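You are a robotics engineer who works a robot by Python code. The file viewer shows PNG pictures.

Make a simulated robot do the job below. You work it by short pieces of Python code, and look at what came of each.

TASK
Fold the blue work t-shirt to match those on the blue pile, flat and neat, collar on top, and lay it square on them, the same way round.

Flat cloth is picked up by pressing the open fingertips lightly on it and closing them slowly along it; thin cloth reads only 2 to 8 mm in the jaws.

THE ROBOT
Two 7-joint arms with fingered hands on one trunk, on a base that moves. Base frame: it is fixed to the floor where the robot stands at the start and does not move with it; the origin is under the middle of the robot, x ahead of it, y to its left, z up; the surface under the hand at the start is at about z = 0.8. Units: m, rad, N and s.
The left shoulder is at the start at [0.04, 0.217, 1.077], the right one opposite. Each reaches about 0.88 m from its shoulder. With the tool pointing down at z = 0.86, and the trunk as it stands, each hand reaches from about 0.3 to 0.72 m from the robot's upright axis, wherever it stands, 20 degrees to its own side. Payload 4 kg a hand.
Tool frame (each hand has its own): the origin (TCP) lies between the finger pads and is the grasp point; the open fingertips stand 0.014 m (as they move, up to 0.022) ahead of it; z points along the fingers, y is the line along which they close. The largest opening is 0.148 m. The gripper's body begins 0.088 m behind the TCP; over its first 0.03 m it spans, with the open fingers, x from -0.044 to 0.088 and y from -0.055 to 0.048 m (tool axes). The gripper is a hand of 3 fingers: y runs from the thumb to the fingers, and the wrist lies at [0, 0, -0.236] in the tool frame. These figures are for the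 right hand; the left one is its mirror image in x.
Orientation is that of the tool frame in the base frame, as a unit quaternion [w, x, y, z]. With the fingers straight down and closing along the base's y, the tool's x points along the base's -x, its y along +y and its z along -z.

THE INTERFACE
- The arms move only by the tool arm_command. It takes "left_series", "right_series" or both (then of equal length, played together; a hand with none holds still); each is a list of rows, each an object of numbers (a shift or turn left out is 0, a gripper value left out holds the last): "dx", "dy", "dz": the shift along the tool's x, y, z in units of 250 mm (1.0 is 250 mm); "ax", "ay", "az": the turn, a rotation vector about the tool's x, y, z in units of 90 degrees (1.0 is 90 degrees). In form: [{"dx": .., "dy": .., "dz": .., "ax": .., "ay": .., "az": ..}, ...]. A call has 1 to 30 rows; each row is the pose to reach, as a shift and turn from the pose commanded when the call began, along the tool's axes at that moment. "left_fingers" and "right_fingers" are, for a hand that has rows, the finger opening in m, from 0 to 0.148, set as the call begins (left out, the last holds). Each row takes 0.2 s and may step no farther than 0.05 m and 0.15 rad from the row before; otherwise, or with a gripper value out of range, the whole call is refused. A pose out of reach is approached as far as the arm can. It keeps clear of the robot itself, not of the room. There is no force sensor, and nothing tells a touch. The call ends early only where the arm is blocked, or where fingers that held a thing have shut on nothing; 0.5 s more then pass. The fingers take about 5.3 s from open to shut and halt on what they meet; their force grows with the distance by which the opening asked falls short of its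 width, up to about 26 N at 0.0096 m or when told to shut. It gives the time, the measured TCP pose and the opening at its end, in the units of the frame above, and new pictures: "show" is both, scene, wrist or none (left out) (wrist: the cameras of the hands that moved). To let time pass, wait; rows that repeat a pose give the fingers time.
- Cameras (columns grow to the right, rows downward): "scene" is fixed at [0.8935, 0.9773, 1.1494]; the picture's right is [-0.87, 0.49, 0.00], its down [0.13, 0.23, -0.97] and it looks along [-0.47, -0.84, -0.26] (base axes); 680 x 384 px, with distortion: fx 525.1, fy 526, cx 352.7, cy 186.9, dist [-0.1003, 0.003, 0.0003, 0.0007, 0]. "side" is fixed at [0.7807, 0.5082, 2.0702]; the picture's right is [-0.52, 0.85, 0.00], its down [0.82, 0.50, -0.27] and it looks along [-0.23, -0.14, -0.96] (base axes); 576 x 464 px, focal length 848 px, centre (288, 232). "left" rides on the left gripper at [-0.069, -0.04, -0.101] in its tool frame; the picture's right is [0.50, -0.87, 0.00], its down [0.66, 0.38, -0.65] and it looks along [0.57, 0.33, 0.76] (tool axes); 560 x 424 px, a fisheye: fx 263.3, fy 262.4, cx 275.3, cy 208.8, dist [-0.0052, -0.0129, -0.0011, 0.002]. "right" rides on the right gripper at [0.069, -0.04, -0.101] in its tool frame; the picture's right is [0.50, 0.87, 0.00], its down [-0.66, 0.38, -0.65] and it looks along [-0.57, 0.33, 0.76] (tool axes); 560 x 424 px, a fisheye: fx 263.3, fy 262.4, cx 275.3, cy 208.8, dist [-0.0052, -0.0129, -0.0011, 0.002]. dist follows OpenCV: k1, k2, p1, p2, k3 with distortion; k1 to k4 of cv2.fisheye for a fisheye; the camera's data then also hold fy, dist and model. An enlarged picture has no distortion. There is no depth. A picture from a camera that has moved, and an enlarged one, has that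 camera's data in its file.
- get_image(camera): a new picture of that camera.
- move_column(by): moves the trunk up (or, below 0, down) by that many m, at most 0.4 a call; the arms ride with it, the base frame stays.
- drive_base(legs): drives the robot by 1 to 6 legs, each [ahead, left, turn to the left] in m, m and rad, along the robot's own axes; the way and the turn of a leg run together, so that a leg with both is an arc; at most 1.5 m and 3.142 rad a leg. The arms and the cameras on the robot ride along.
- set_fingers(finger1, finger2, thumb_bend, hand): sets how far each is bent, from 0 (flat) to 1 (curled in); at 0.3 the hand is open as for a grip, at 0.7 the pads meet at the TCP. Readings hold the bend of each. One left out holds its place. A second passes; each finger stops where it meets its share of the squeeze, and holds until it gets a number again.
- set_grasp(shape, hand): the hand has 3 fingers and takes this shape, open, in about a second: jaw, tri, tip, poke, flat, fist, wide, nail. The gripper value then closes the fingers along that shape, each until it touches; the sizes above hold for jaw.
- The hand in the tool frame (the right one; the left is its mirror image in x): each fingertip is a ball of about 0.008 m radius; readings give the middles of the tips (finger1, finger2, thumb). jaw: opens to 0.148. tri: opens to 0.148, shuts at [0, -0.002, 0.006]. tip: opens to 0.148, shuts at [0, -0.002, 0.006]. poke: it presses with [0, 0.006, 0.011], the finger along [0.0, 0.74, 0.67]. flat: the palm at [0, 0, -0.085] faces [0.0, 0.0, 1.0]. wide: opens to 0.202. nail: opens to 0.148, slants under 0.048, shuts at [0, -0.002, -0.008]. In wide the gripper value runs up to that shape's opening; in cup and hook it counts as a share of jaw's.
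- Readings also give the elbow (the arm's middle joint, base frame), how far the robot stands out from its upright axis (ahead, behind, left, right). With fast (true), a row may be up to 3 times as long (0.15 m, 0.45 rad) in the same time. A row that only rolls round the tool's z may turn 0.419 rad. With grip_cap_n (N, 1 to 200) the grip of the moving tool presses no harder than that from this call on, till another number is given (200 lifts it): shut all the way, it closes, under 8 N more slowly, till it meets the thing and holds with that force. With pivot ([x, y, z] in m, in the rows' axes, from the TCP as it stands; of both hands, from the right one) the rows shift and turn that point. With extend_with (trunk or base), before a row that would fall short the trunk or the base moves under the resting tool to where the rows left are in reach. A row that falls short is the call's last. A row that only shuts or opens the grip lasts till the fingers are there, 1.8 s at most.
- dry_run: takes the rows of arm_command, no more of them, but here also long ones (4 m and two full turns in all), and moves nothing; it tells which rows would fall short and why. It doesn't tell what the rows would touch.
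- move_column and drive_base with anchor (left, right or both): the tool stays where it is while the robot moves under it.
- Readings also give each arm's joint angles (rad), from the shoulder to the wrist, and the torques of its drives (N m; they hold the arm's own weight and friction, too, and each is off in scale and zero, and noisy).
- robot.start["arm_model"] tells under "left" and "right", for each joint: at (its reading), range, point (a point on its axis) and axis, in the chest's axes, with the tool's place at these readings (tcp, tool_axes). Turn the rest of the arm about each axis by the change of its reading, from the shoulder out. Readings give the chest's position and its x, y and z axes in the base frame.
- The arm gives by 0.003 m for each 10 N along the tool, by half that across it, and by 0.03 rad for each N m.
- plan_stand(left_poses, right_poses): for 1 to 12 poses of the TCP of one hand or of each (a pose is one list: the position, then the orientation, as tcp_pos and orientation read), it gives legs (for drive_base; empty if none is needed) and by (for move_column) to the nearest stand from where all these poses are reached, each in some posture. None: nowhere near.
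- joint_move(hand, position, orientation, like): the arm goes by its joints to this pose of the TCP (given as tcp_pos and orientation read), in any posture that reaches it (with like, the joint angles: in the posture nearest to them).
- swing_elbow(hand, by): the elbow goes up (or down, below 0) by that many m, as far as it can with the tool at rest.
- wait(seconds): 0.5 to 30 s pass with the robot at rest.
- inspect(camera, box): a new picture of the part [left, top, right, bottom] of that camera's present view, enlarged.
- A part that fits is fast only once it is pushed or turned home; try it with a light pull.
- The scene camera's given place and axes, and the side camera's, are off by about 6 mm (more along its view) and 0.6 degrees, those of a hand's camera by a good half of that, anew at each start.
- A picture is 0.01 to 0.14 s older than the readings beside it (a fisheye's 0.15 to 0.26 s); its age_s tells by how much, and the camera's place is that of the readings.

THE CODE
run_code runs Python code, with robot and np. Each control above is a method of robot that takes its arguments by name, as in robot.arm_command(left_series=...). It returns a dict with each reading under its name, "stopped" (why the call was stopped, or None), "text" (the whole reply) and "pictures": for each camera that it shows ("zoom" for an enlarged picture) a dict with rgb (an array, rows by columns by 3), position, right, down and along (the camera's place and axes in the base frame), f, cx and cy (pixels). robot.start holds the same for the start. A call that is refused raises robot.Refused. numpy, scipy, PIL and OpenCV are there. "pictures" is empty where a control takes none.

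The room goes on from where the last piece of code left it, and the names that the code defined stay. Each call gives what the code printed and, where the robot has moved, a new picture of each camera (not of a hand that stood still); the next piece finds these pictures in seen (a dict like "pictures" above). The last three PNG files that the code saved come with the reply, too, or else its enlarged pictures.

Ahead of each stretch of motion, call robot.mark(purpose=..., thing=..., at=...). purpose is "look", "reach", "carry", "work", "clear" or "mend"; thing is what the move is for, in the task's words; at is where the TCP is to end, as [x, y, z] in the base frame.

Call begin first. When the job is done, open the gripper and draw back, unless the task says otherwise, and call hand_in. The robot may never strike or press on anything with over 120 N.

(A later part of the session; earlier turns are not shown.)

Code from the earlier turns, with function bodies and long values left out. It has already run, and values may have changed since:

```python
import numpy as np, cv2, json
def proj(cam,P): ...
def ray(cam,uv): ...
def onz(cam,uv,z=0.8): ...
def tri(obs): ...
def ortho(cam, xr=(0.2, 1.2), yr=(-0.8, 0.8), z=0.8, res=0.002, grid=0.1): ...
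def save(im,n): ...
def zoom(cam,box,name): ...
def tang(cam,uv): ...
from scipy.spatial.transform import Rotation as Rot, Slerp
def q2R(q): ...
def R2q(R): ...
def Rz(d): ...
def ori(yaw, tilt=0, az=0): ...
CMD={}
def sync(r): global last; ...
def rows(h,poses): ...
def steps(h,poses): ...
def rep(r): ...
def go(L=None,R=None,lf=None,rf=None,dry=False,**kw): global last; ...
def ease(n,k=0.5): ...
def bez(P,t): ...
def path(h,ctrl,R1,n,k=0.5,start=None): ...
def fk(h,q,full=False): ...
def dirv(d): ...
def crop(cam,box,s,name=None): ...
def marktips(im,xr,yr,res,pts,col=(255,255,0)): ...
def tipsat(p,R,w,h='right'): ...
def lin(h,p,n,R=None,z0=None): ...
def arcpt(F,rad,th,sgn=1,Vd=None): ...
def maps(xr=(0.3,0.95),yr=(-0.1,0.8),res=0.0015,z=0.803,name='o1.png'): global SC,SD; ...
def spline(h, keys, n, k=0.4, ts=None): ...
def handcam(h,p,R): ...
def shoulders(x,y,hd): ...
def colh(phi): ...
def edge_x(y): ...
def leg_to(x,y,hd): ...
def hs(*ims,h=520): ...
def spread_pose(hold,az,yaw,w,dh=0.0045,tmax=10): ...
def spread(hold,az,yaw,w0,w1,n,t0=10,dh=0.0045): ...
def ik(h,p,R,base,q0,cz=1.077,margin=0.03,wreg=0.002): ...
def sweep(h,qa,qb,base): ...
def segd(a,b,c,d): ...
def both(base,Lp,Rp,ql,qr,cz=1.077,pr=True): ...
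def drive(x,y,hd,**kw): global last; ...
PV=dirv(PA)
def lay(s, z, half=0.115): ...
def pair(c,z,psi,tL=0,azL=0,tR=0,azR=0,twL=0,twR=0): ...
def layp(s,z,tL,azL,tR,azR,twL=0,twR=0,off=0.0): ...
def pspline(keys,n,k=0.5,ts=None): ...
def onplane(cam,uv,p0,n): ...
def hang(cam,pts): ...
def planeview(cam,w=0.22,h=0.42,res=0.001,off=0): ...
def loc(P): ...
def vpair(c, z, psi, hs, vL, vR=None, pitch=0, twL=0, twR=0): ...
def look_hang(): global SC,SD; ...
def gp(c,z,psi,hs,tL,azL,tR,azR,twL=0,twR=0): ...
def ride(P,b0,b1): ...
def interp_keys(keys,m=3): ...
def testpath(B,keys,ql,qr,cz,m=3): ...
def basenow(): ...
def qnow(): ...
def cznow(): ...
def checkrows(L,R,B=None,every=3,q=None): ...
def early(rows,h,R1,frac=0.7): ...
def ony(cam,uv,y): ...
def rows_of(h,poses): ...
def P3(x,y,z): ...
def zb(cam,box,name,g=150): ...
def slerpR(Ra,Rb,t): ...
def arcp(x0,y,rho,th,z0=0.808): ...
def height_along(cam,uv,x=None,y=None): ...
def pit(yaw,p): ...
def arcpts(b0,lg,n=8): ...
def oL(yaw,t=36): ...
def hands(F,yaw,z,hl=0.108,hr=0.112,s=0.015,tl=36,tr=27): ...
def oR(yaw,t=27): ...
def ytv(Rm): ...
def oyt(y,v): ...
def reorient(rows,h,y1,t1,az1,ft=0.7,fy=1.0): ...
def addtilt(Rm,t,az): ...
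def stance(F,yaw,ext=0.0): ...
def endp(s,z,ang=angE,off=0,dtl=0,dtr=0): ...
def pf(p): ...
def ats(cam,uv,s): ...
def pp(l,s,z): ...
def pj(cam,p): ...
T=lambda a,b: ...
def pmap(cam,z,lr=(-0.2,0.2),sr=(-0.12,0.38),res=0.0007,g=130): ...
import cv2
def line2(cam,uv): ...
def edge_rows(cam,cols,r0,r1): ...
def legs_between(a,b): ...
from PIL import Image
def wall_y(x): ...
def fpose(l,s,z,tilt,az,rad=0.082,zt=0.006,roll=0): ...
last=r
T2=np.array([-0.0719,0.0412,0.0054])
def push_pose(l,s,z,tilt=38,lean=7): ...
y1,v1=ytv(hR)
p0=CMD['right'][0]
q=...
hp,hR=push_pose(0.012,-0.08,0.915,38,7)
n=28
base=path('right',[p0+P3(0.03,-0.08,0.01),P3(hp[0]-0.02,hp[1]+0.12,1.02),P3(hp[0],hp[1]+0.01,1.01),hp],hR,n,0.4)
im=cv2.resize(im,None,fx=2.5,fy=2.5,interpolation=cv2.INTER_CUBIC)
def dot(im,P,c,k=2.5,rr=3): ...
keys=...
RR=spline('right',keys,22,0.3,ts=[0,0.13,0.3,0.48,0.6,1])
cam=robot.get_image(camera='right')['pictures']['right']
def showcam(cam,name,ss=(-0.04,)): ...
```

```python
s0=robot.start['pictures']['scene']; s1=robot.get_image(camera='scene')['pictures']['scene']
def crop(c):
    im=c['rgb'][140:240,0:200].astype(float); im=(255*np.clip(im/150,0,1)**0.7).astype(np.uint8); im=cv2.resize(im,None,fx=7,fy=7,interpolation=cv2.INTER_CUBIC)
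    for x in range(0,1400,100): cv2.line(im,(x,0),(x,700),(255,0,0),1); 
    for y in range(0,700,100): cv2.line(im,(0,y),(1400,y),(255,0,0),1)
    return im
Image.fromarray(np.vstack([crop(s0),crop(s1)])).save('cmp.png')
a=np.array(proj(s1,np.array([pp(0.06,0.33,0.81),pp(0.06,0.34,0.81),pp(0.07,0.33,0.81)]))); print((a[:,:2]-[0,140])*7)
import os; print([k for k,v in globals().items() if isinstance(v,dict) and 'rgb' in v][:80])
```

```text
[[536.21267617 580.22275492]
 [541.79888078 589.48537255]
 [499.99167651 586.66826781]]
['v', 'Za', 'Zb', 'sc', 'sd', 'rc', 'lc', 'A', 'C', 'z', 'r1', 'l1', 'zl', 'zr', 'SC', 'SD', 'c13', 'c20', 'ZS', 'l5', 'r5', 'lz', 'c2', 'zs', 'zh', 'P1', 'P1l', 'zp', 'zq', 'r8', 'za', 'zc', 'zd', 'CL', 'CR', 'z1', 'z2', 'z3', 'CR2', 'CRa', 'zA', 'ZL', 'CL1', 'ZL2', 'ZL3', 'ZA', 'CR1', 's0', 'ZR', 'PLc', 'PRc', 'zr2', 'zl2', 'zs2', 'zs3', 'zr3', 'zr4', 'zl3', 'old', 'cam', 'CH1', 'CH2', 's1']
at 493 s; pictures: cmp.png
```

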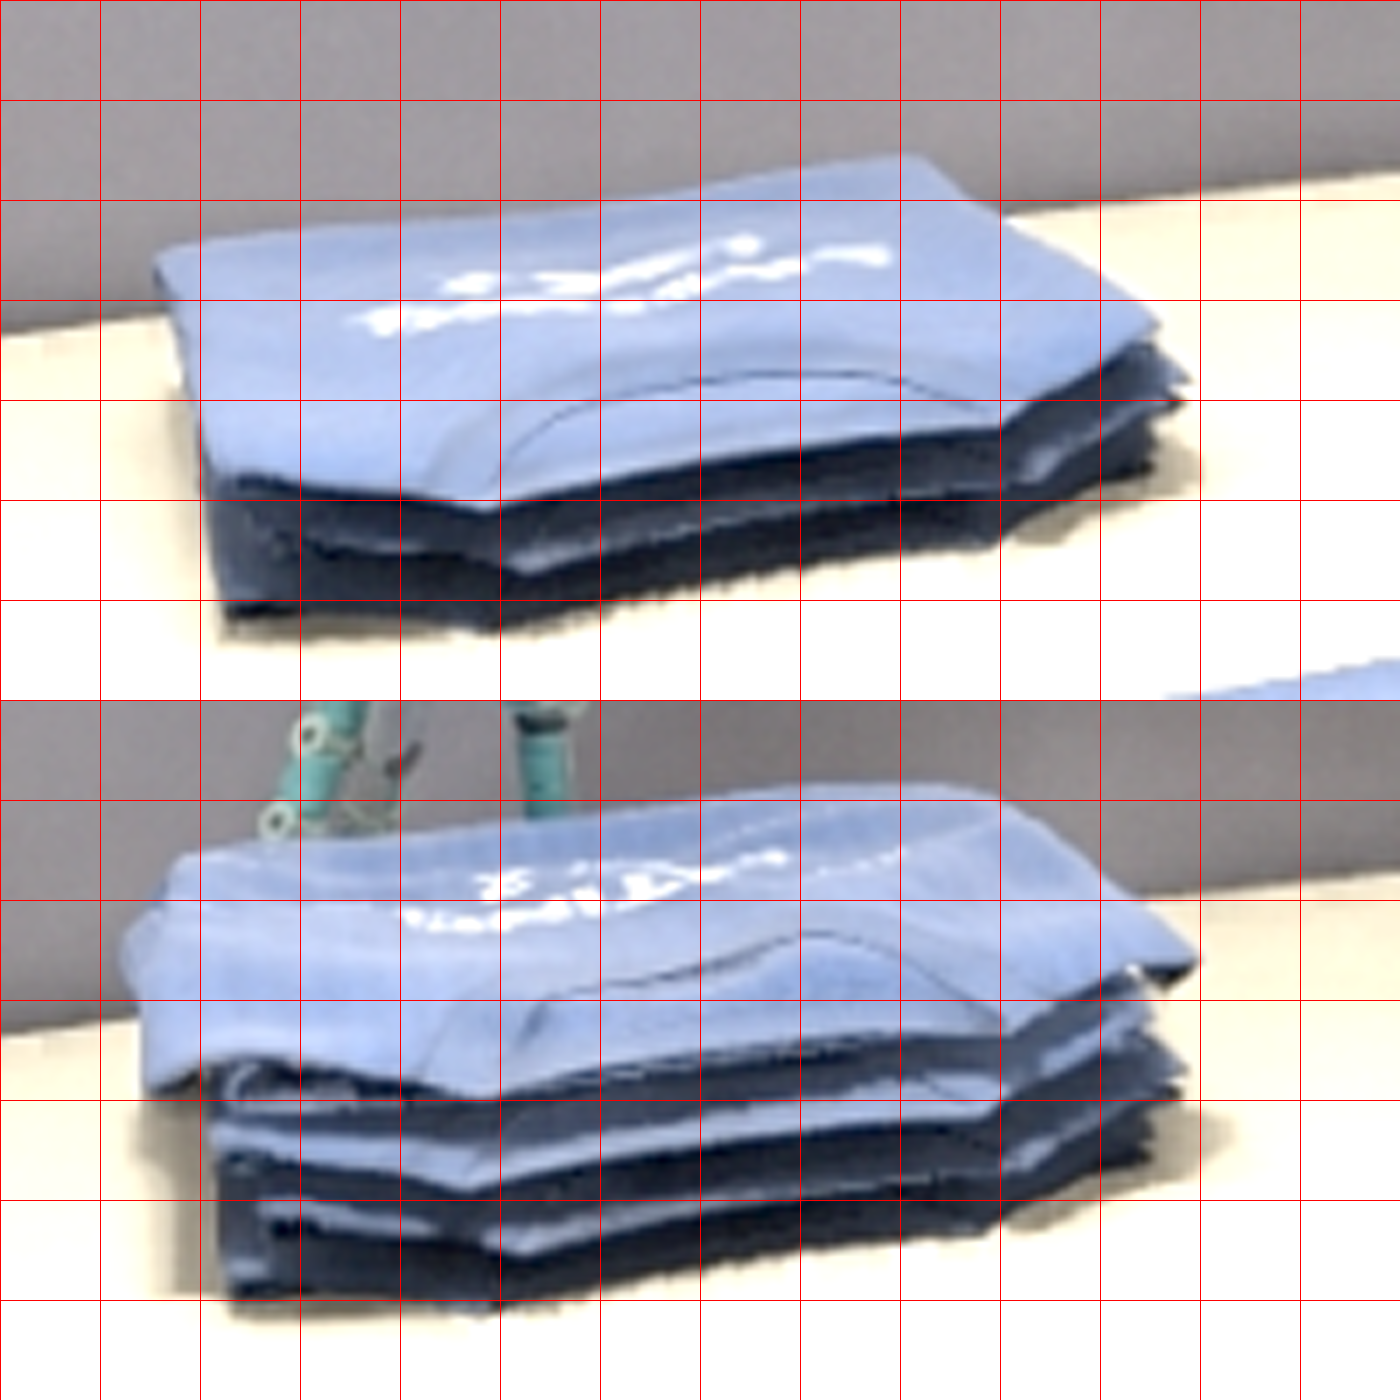

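```python
keys=[push_pose(0.012,-0.030,0.814,38,2)]
RR=spline('right',keys,5,0.4)
CM=CMD['right']; CMD['right']=RR[-1]
RR2=spline('right',[push_pose(0.012,-0.05,0.82,38,2),push_pose(0.012,-0.06,0.86,38,2),push_pose(0.008,-0.055,0.915,36,2)],9,0.3,ts=[0,0.33,0.65,1])
CMD['right']=CM
robot.mark(purpose='mend',thing='blue pile',at=[float(x) for x in RR[-1][0]])
r=go(R=RR)
robot.mark(purpose='clear',thing='blue pile',at=[float(x) for x in RR2[-1][0]])
r=go(R=RR2)
cam=robot.get_image(camera='right')['pictures']['right']; CH3=cam
showcam(cam,'h3.png',ss=(-0.015,))
s1=robot.get_image(camera='scene')['pictures']['scene']
Image.fromarray(np.vstack([crop(s0),crop(s1)])).save('cmp.png')
Image.fromarray(pmap(cam,0.878,g=170)).save('pm.png')
```

```text
t 495.2 stopped None base [0.1383, -0.1406, 0.261] chest z 1.0746
left [0.4464, 0.2481, 1.0201] err mm [ 0.2 -1.4  0.5] rot 0.0 w 0.0281 
  tips [[-0.018, 0.0093, 0.0062], [0.0177, 0.0111, 0.005], [-0.0007, -0.023, 0.006]] 
  q [2.22, 1.007, -1.803, 1.993, -1.864, 2.135, -0.297] tq [8.74, -4.66, 7.01, -3.13, 0.06, -0.01, 0.03] elb [0.219, 0.408, 1.203]
right [0.961, -0.5051, 0.8692] err mm [-0.9 -1.  -0. ] rot 0.002 w 0.0203 
  tips [[0.013, 0.0126, 0.014], [-0.0718, 0.0386, 0.0075], [-0.0006, 0.0343, -0.0113]] 
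  q [1.564, 0.941, -1.63, 0.899, -1.913, 1.002, -1.192] tq [16.36, -2.36, 6.0, 1.3, 0.46, -0.34, 0.25] elb [0.535, -0.547, 1.072]
t 497.6 stopped None base [0.1383, -0.1406, 0.261] chest z 1.0746
left [0.4464, 0.2485, 1.0199] err mm [ 0.2 -1.   0.3] rot 0.0 w 0.0281 
  tips [[-0.018, 0.0093, 0.0062], [0.0177, 0.0111, 0.005], [-0.0007, -0.023, 0.006]] 
  q [2.22, 1.007, -1.803, 1.993, -1.864, 2.135, -0.297] tq [9.09, -3.75, 6.89, -3.01, 0.05, 0.0, 0.0] elb [0.219, 0.408, 1.203]
right [0.9622, -0.5292, 0.9684] err mm [-0.6  0.1  0.3] rot 0.002 w 0.0203 
  tips [[0.013, 0.0126, 0.014], [-0.0705, 0.0417, 0.0059], [-0.0006, 0.0343, -0.0113]] 
  q [1.768, 0.88, -1.658, 0.691, -1.887, 1.265, -1.464] tq [17.2, -3.71, 4.39, 0.35, 0.12, -0.27, 0.01] elb [0.542, -0.529, 1.123]
at 498 s; pictures: scene, right, side, h3.png, cmp.png, pm.png
```

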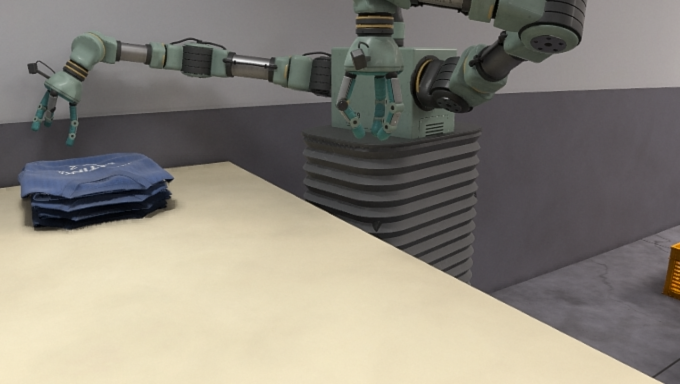

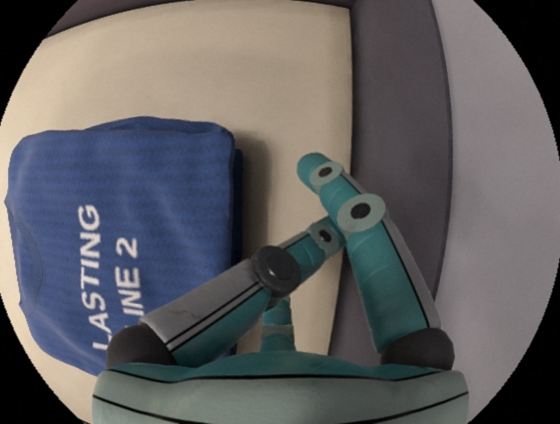

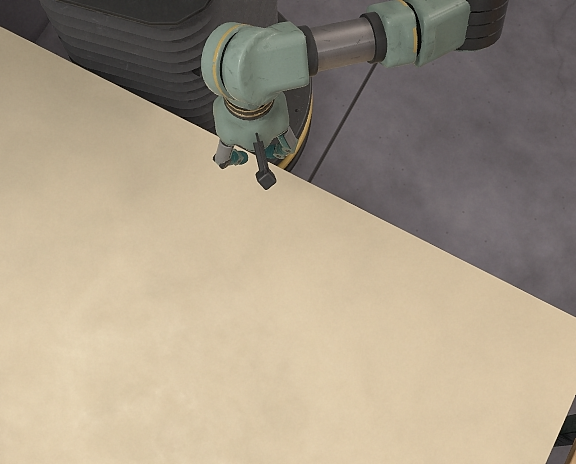

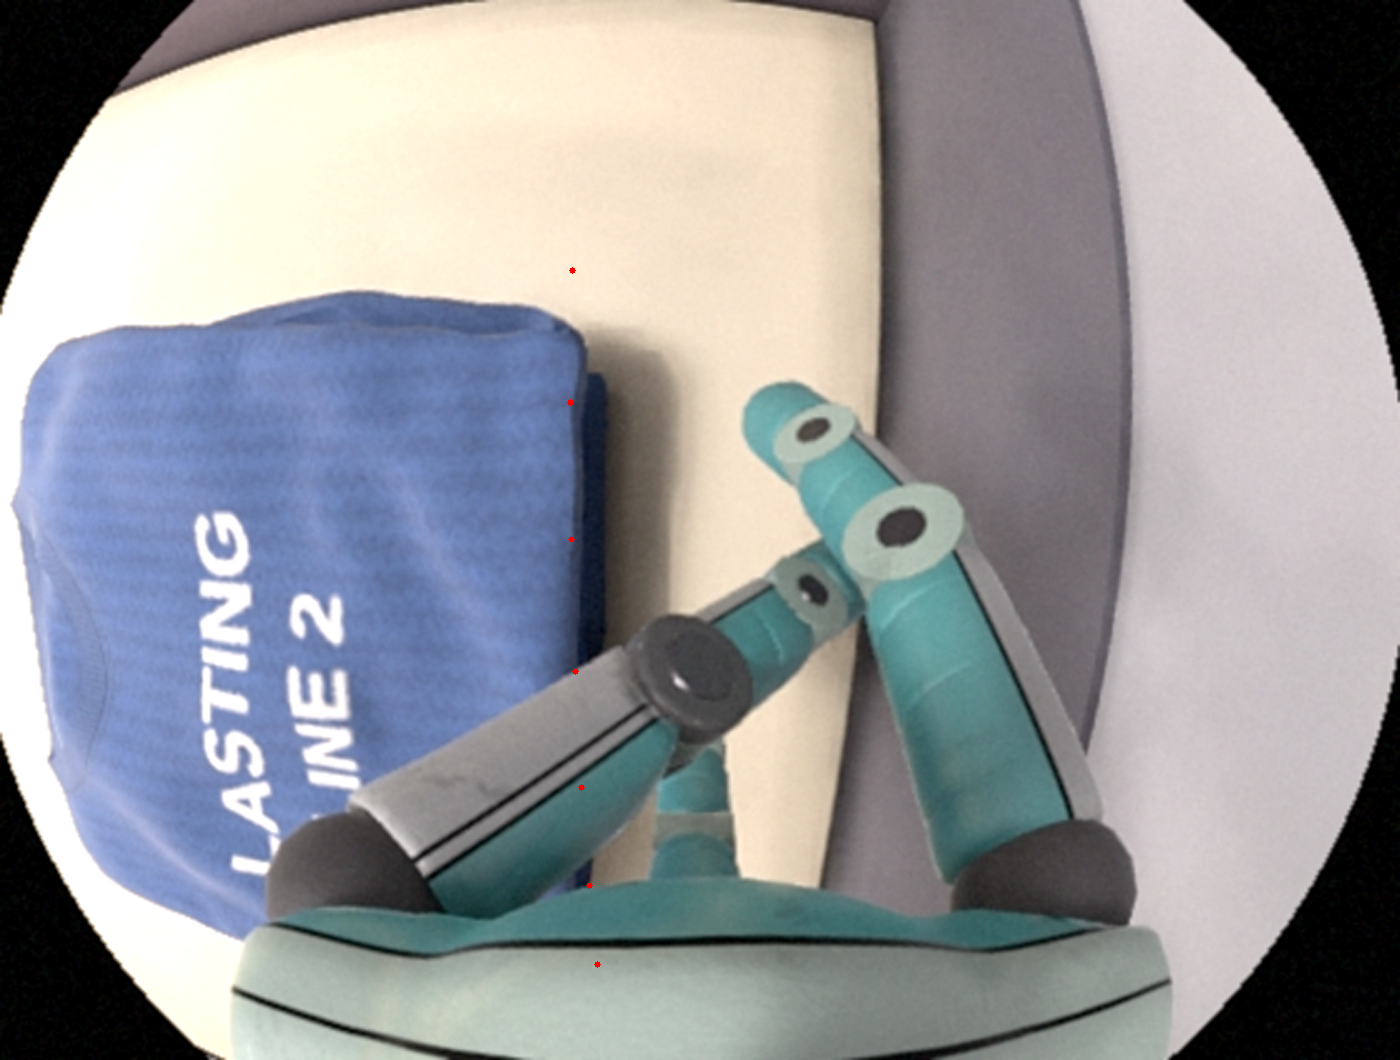

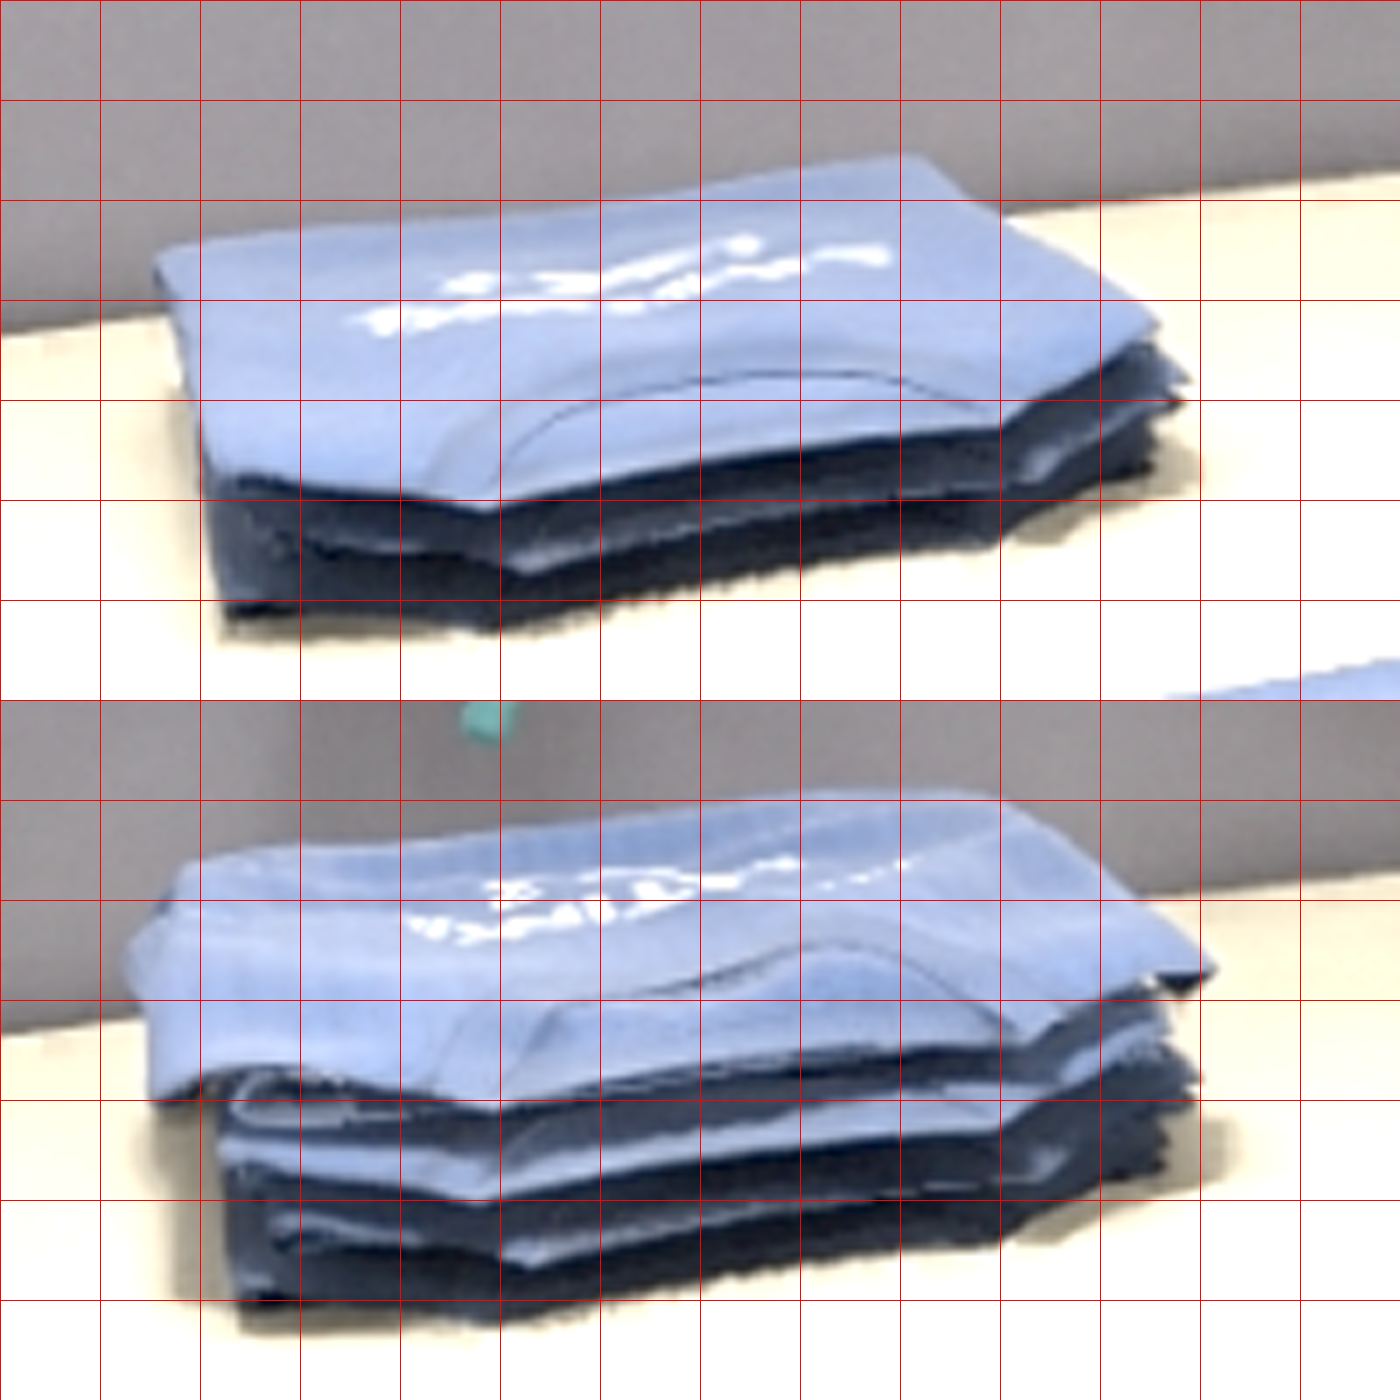

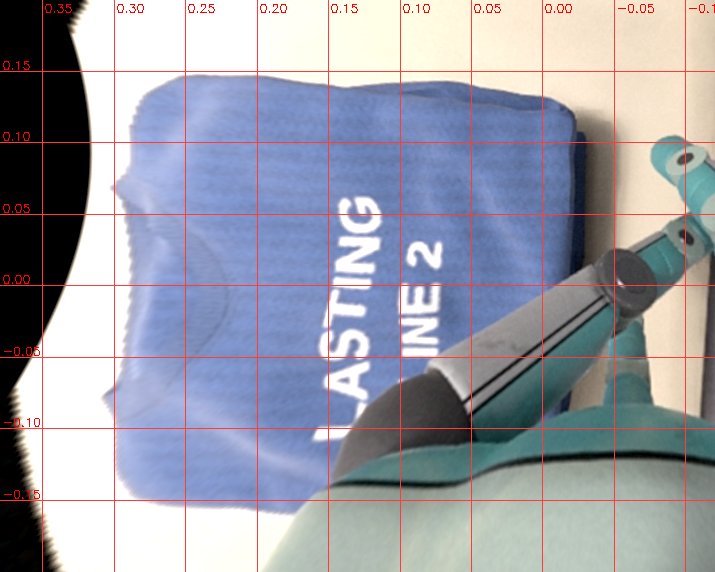

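```python
p0=CMD['right'][0]; pe=P3(0.77,-0.03,1.07); Re=ori(160,24,12)
RR=path('right',[p0+P3(-0.01,0.05,0.09),P3(0.88,-0.25,1.08),pe],Re,18,0.4)
q=qnow()[1]; mx=0
for i,(p,R) in enumerate(RR):
    q,e,a,pts=ik('right',p,R,basenow(),q,cznow()); mx=max(mx,e)
    if i%3==2: print(i,p.round(3),'tip',pf(p+R@T2),round(e,3),q.round(2),pts[3].round(2))
d=go(R=RR,dry=True)
if 'every row is in reach' in d['text'] and steps('right',RR)[0]<0.05:
    robot.mark(purpose='clear',thing='blue work t-shirt',at=[float(x) for x in pe])
    r=go(R=RR)
    r=robot.set_grasp(shape='jaw',hand='right'); last=r; print(r['right_width'],r['right_fingertips'])
    z=zb('scene',[0,125,200,240],'z3.png',150)
    cam=robot.get_image(camera='right')['pictures']['right']; CH4=cam
```

```text
2 [ 0.956 -0.501  1.   ] tip [ 0.003 -0.026  0.948] 0.0 [ 1.83  0.82 -1.69  0.66 -1.91  1.36 -1.47] [ 0.55 -0.51  1.14]
5 [ 0.937 -0.439  1.032] tip [-0.01   0.037  0.983] 0.0 [ 1.92  0.8  -1.74  0.85 -1.98  1.47 -1.31] [ 0.55 -0.5   1.17]
8 [ 0.904 -0.343  1.057] tip [-0.033  0.136  1.01 ] 0.0 [ 2.    0.73 -1.77  1.06 -2.04  1.59 -1.08] [ 0.55 -0.48  1.19]
11 [ 0.859 -0.228  1.069] tip [-0.065  0.256  1.026] 0.0 [ 2.03  0.58 -1.76  1.2  -2.06  1.68 -0.85] [ 0.56 -0.43  1.21]
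14 [ 0.811 -0.116  1.072] tip [-0.101  0.373  1.032] 0.0 [ 2.04  0.39 -1.73  1.23 -2.06  1.75 -0.66] [ 0.56 -0.36  1.23]
17 [ 0.77 -0.03  1.07] tip [-0.132  0.462  1.031] 0.0 [ 2.03  0.21 -1.71  1.17 -2.05  1.79 -0.56] [ 0.56 -0.3   1.23]
[('right', (np.float64(0.0425), 0.015))]
every row is in reach
right fingertips at the last pose, as now bent (base frame): [[0.782, -0.045, 1.059], [0.698, -0.042, 1.031], [0.755, -0.062, 1.072]]
t 503.0 stopped None base [0.1383, -0.1406, 0.261] chest z 1.0746
left [0.4461, 0.2498, 1.0195] err mm [-0.1  0.3 -0.1] rot 0.0 w 0.0281 
  tips [[-0.018, 0.0093, 0.0062], [0.0177, 0.0111, 0.005], [-0.0007, -0.023, 0.006]] 
  q [2.22, 1.007, -1.803, 1.995, -1.864, 2.135, -0.295] tq [8.83, -4.03, 6.57, -2.99, 0.04, -0.05, -0.02] elb [0.219, 0.408, 1.203]
right [0.7699, -0.0303, 1.0698] err mm [-0.1 -0.3 -0.2] rot 0.004 w 0.0203 
  tips [[0.013, 0.0126, 0.014], [-0.0705, 0.0417, 0.0059], [-0.0006, 0.0343, -0.0113]] 
  q [2.051, 0.216, -1.716, 1.21, -2.039, 1.785, -0.539] tq [17.97, 0.62, 5.43, -1.22, -0.24, -0.22, 0.07] elb [0.558, -0.304, 1.239]
0.1478 [[0.0687, 0.04, 0.0064], [-0.0705, 0.0417, 0.0059], [-0.0001, -0.0757, 0.0092]]
z3.png {'position': array([0.894, 0.977, 1.149]), 'right': array([-0.872,  0.489,  0.   ]), 'down': array([ 0.127,  0.227, -0.966]), 'along': array([-0.472, -0.842, -0.261]), 'f': np.float64(1636.3), 'cx': np.float64(1160.2), 'cy': np.float64(207.2), 'age_s': np.float64(0.133), 'rgb': (385, 680, 3)}
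at 504 s; pictures: scene, right, side, z3.png
```

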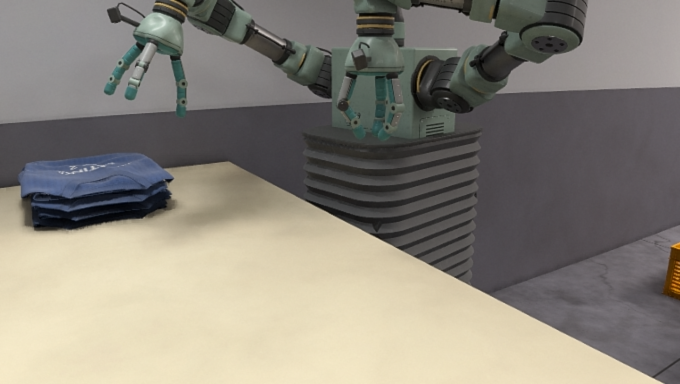

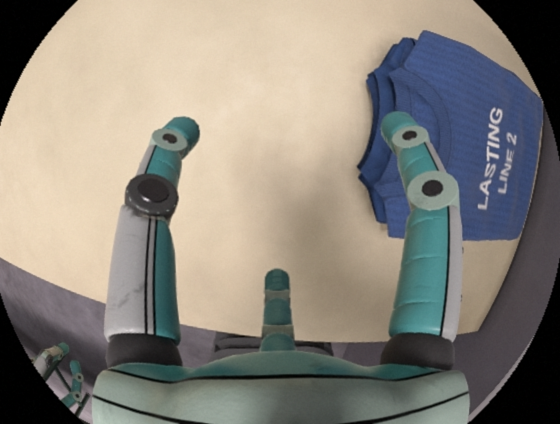

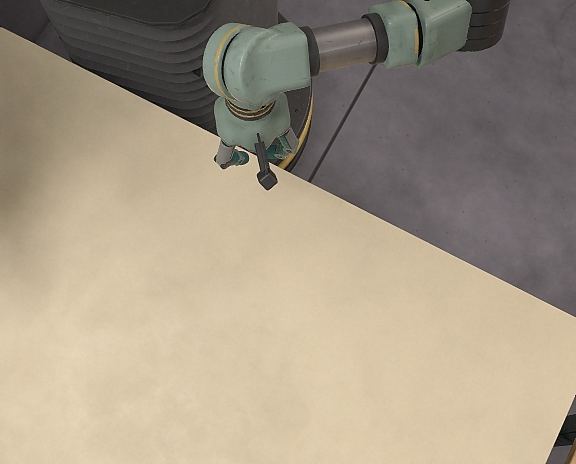

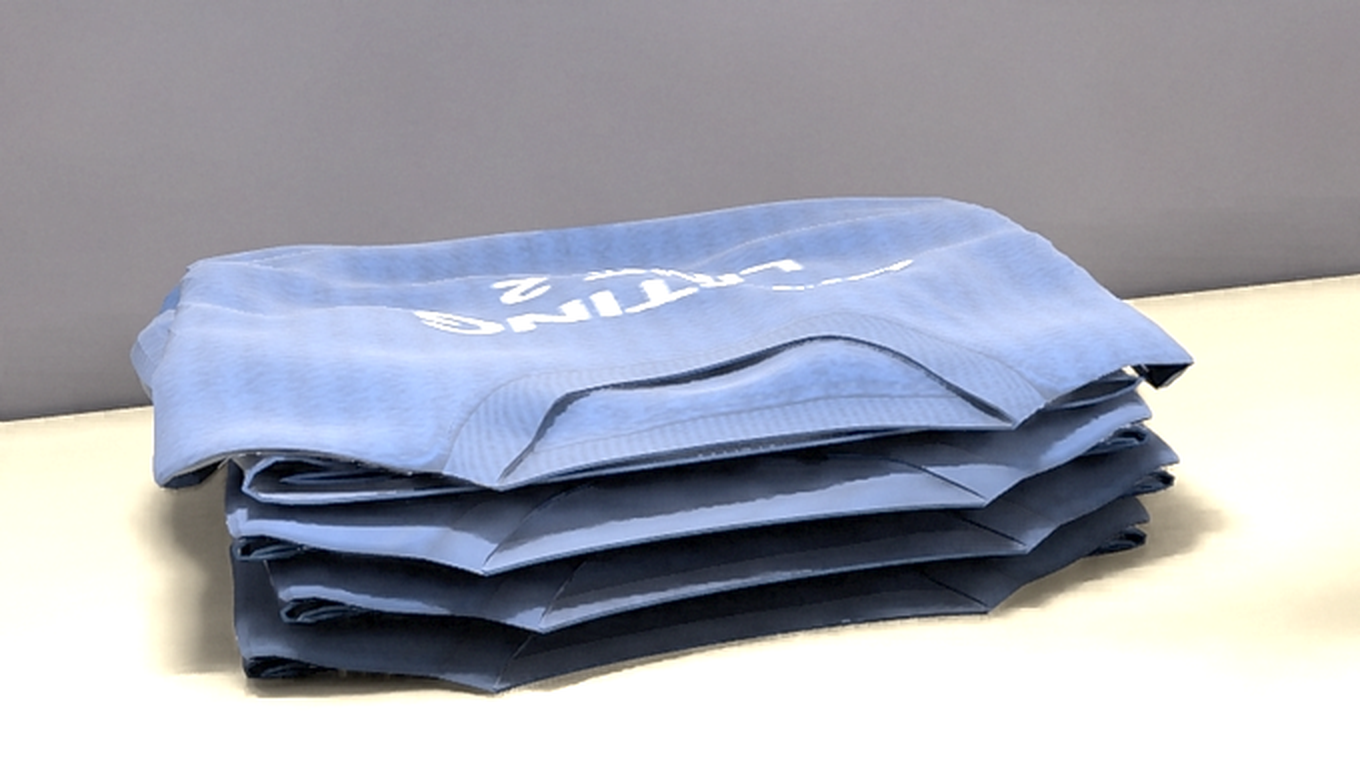

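```python
zr=zb('right',[340,15,560,260],'zr.png',150)
Image.fromarray(pmap(CH4,0.878,g=170)).resize((1070,857)).save('pm.png')
zl=zb('left',[470,120,560,290],'zl.png',150)
```

```text
zr.png {'position': array([ 0.801, -0.027,  1.194]), 'right': array([ 0.178, -0.984, -0.011]), 'down': array([-0.941, -0.174,  0.291]), 'along': array([-0.288, -0.042, -0.957]), 'f': np.float64(130.6), 'cx': np.float64(279.8), 'cy': np.float64(279.8), 'age_s': np.float64(0.208), 'rgb': (560, 560, 3)}
zl.png {'position': array([0.504, 0.306, 1.12 ]), 'right': array([ 0.693, -0.721,  0.002]), 'down': array([-0.542, -0.519,  0.661]), 'along': array([-0.475, -0.459, -0.751]), 'f': np.float64(130.6), 'cx': np.float64(279.8), 'cy': np.float64(279.8), 'age_s': np.float64(0.178), 'rgb': (560, 560, 3)}
at 504 s; pictures: zr.png, pm.png, zl.png
```

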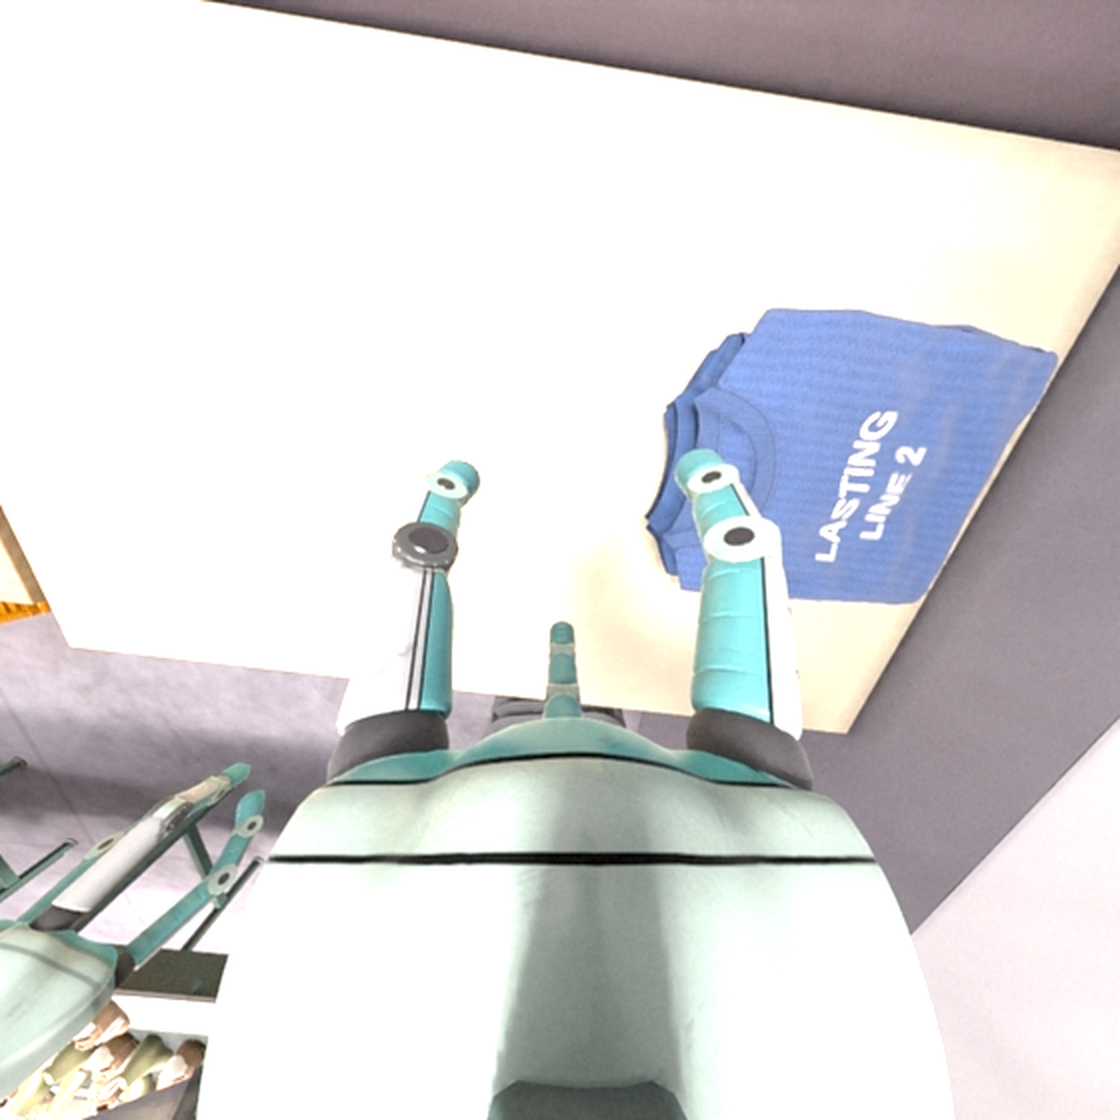

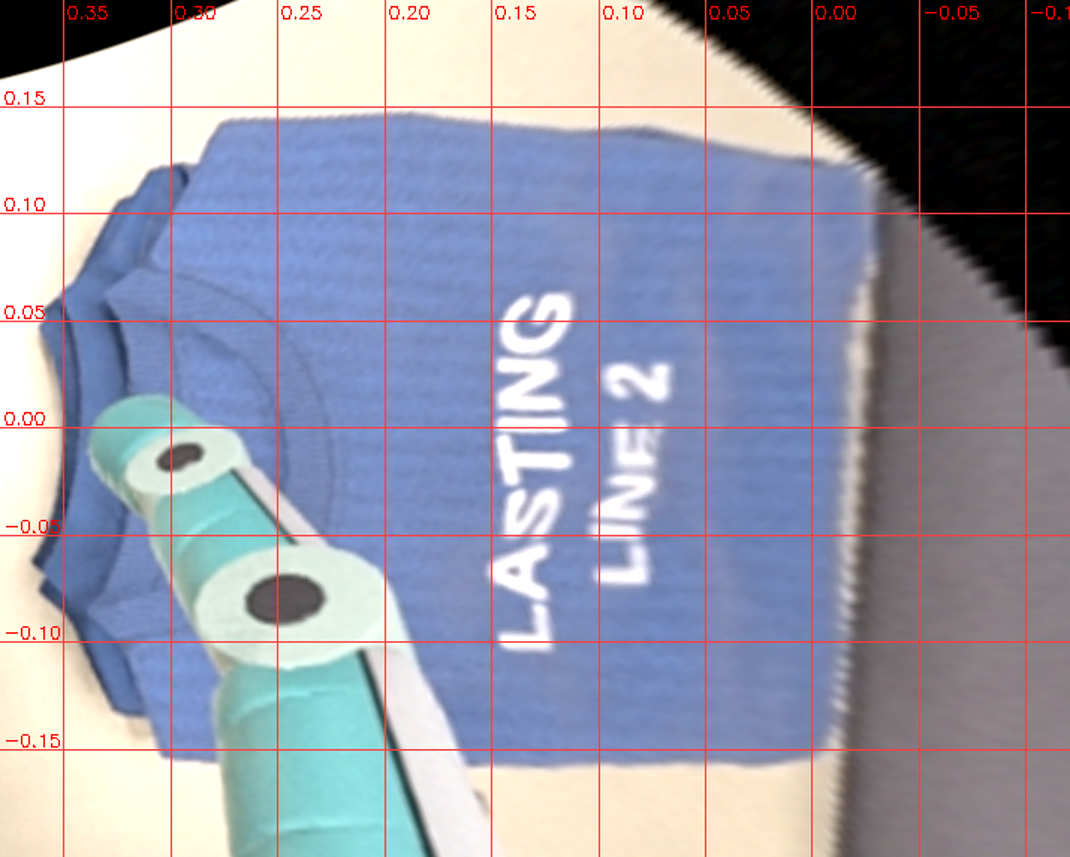

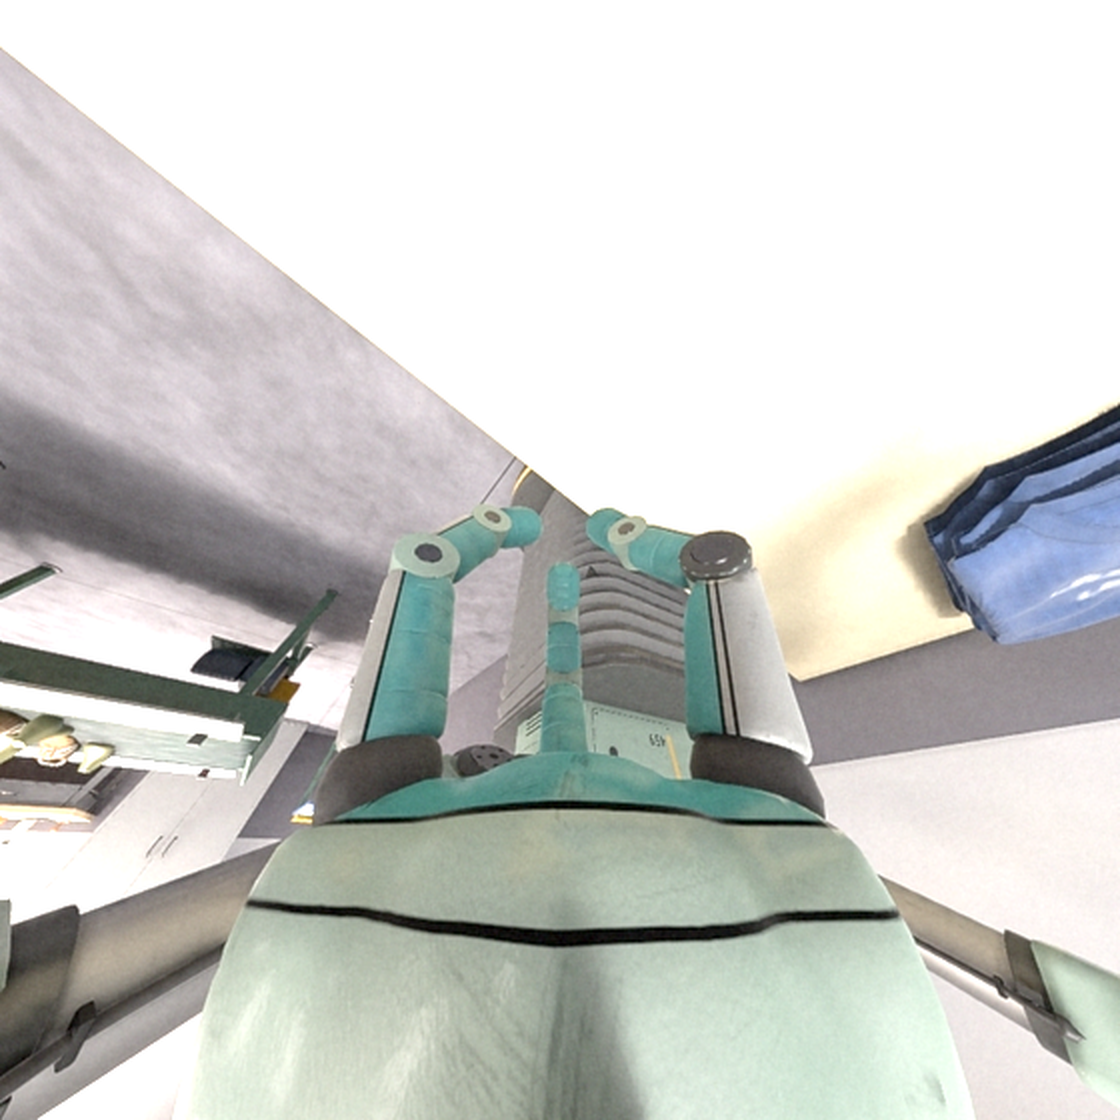

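Request:
hand_in()

```text
Handed in.
```

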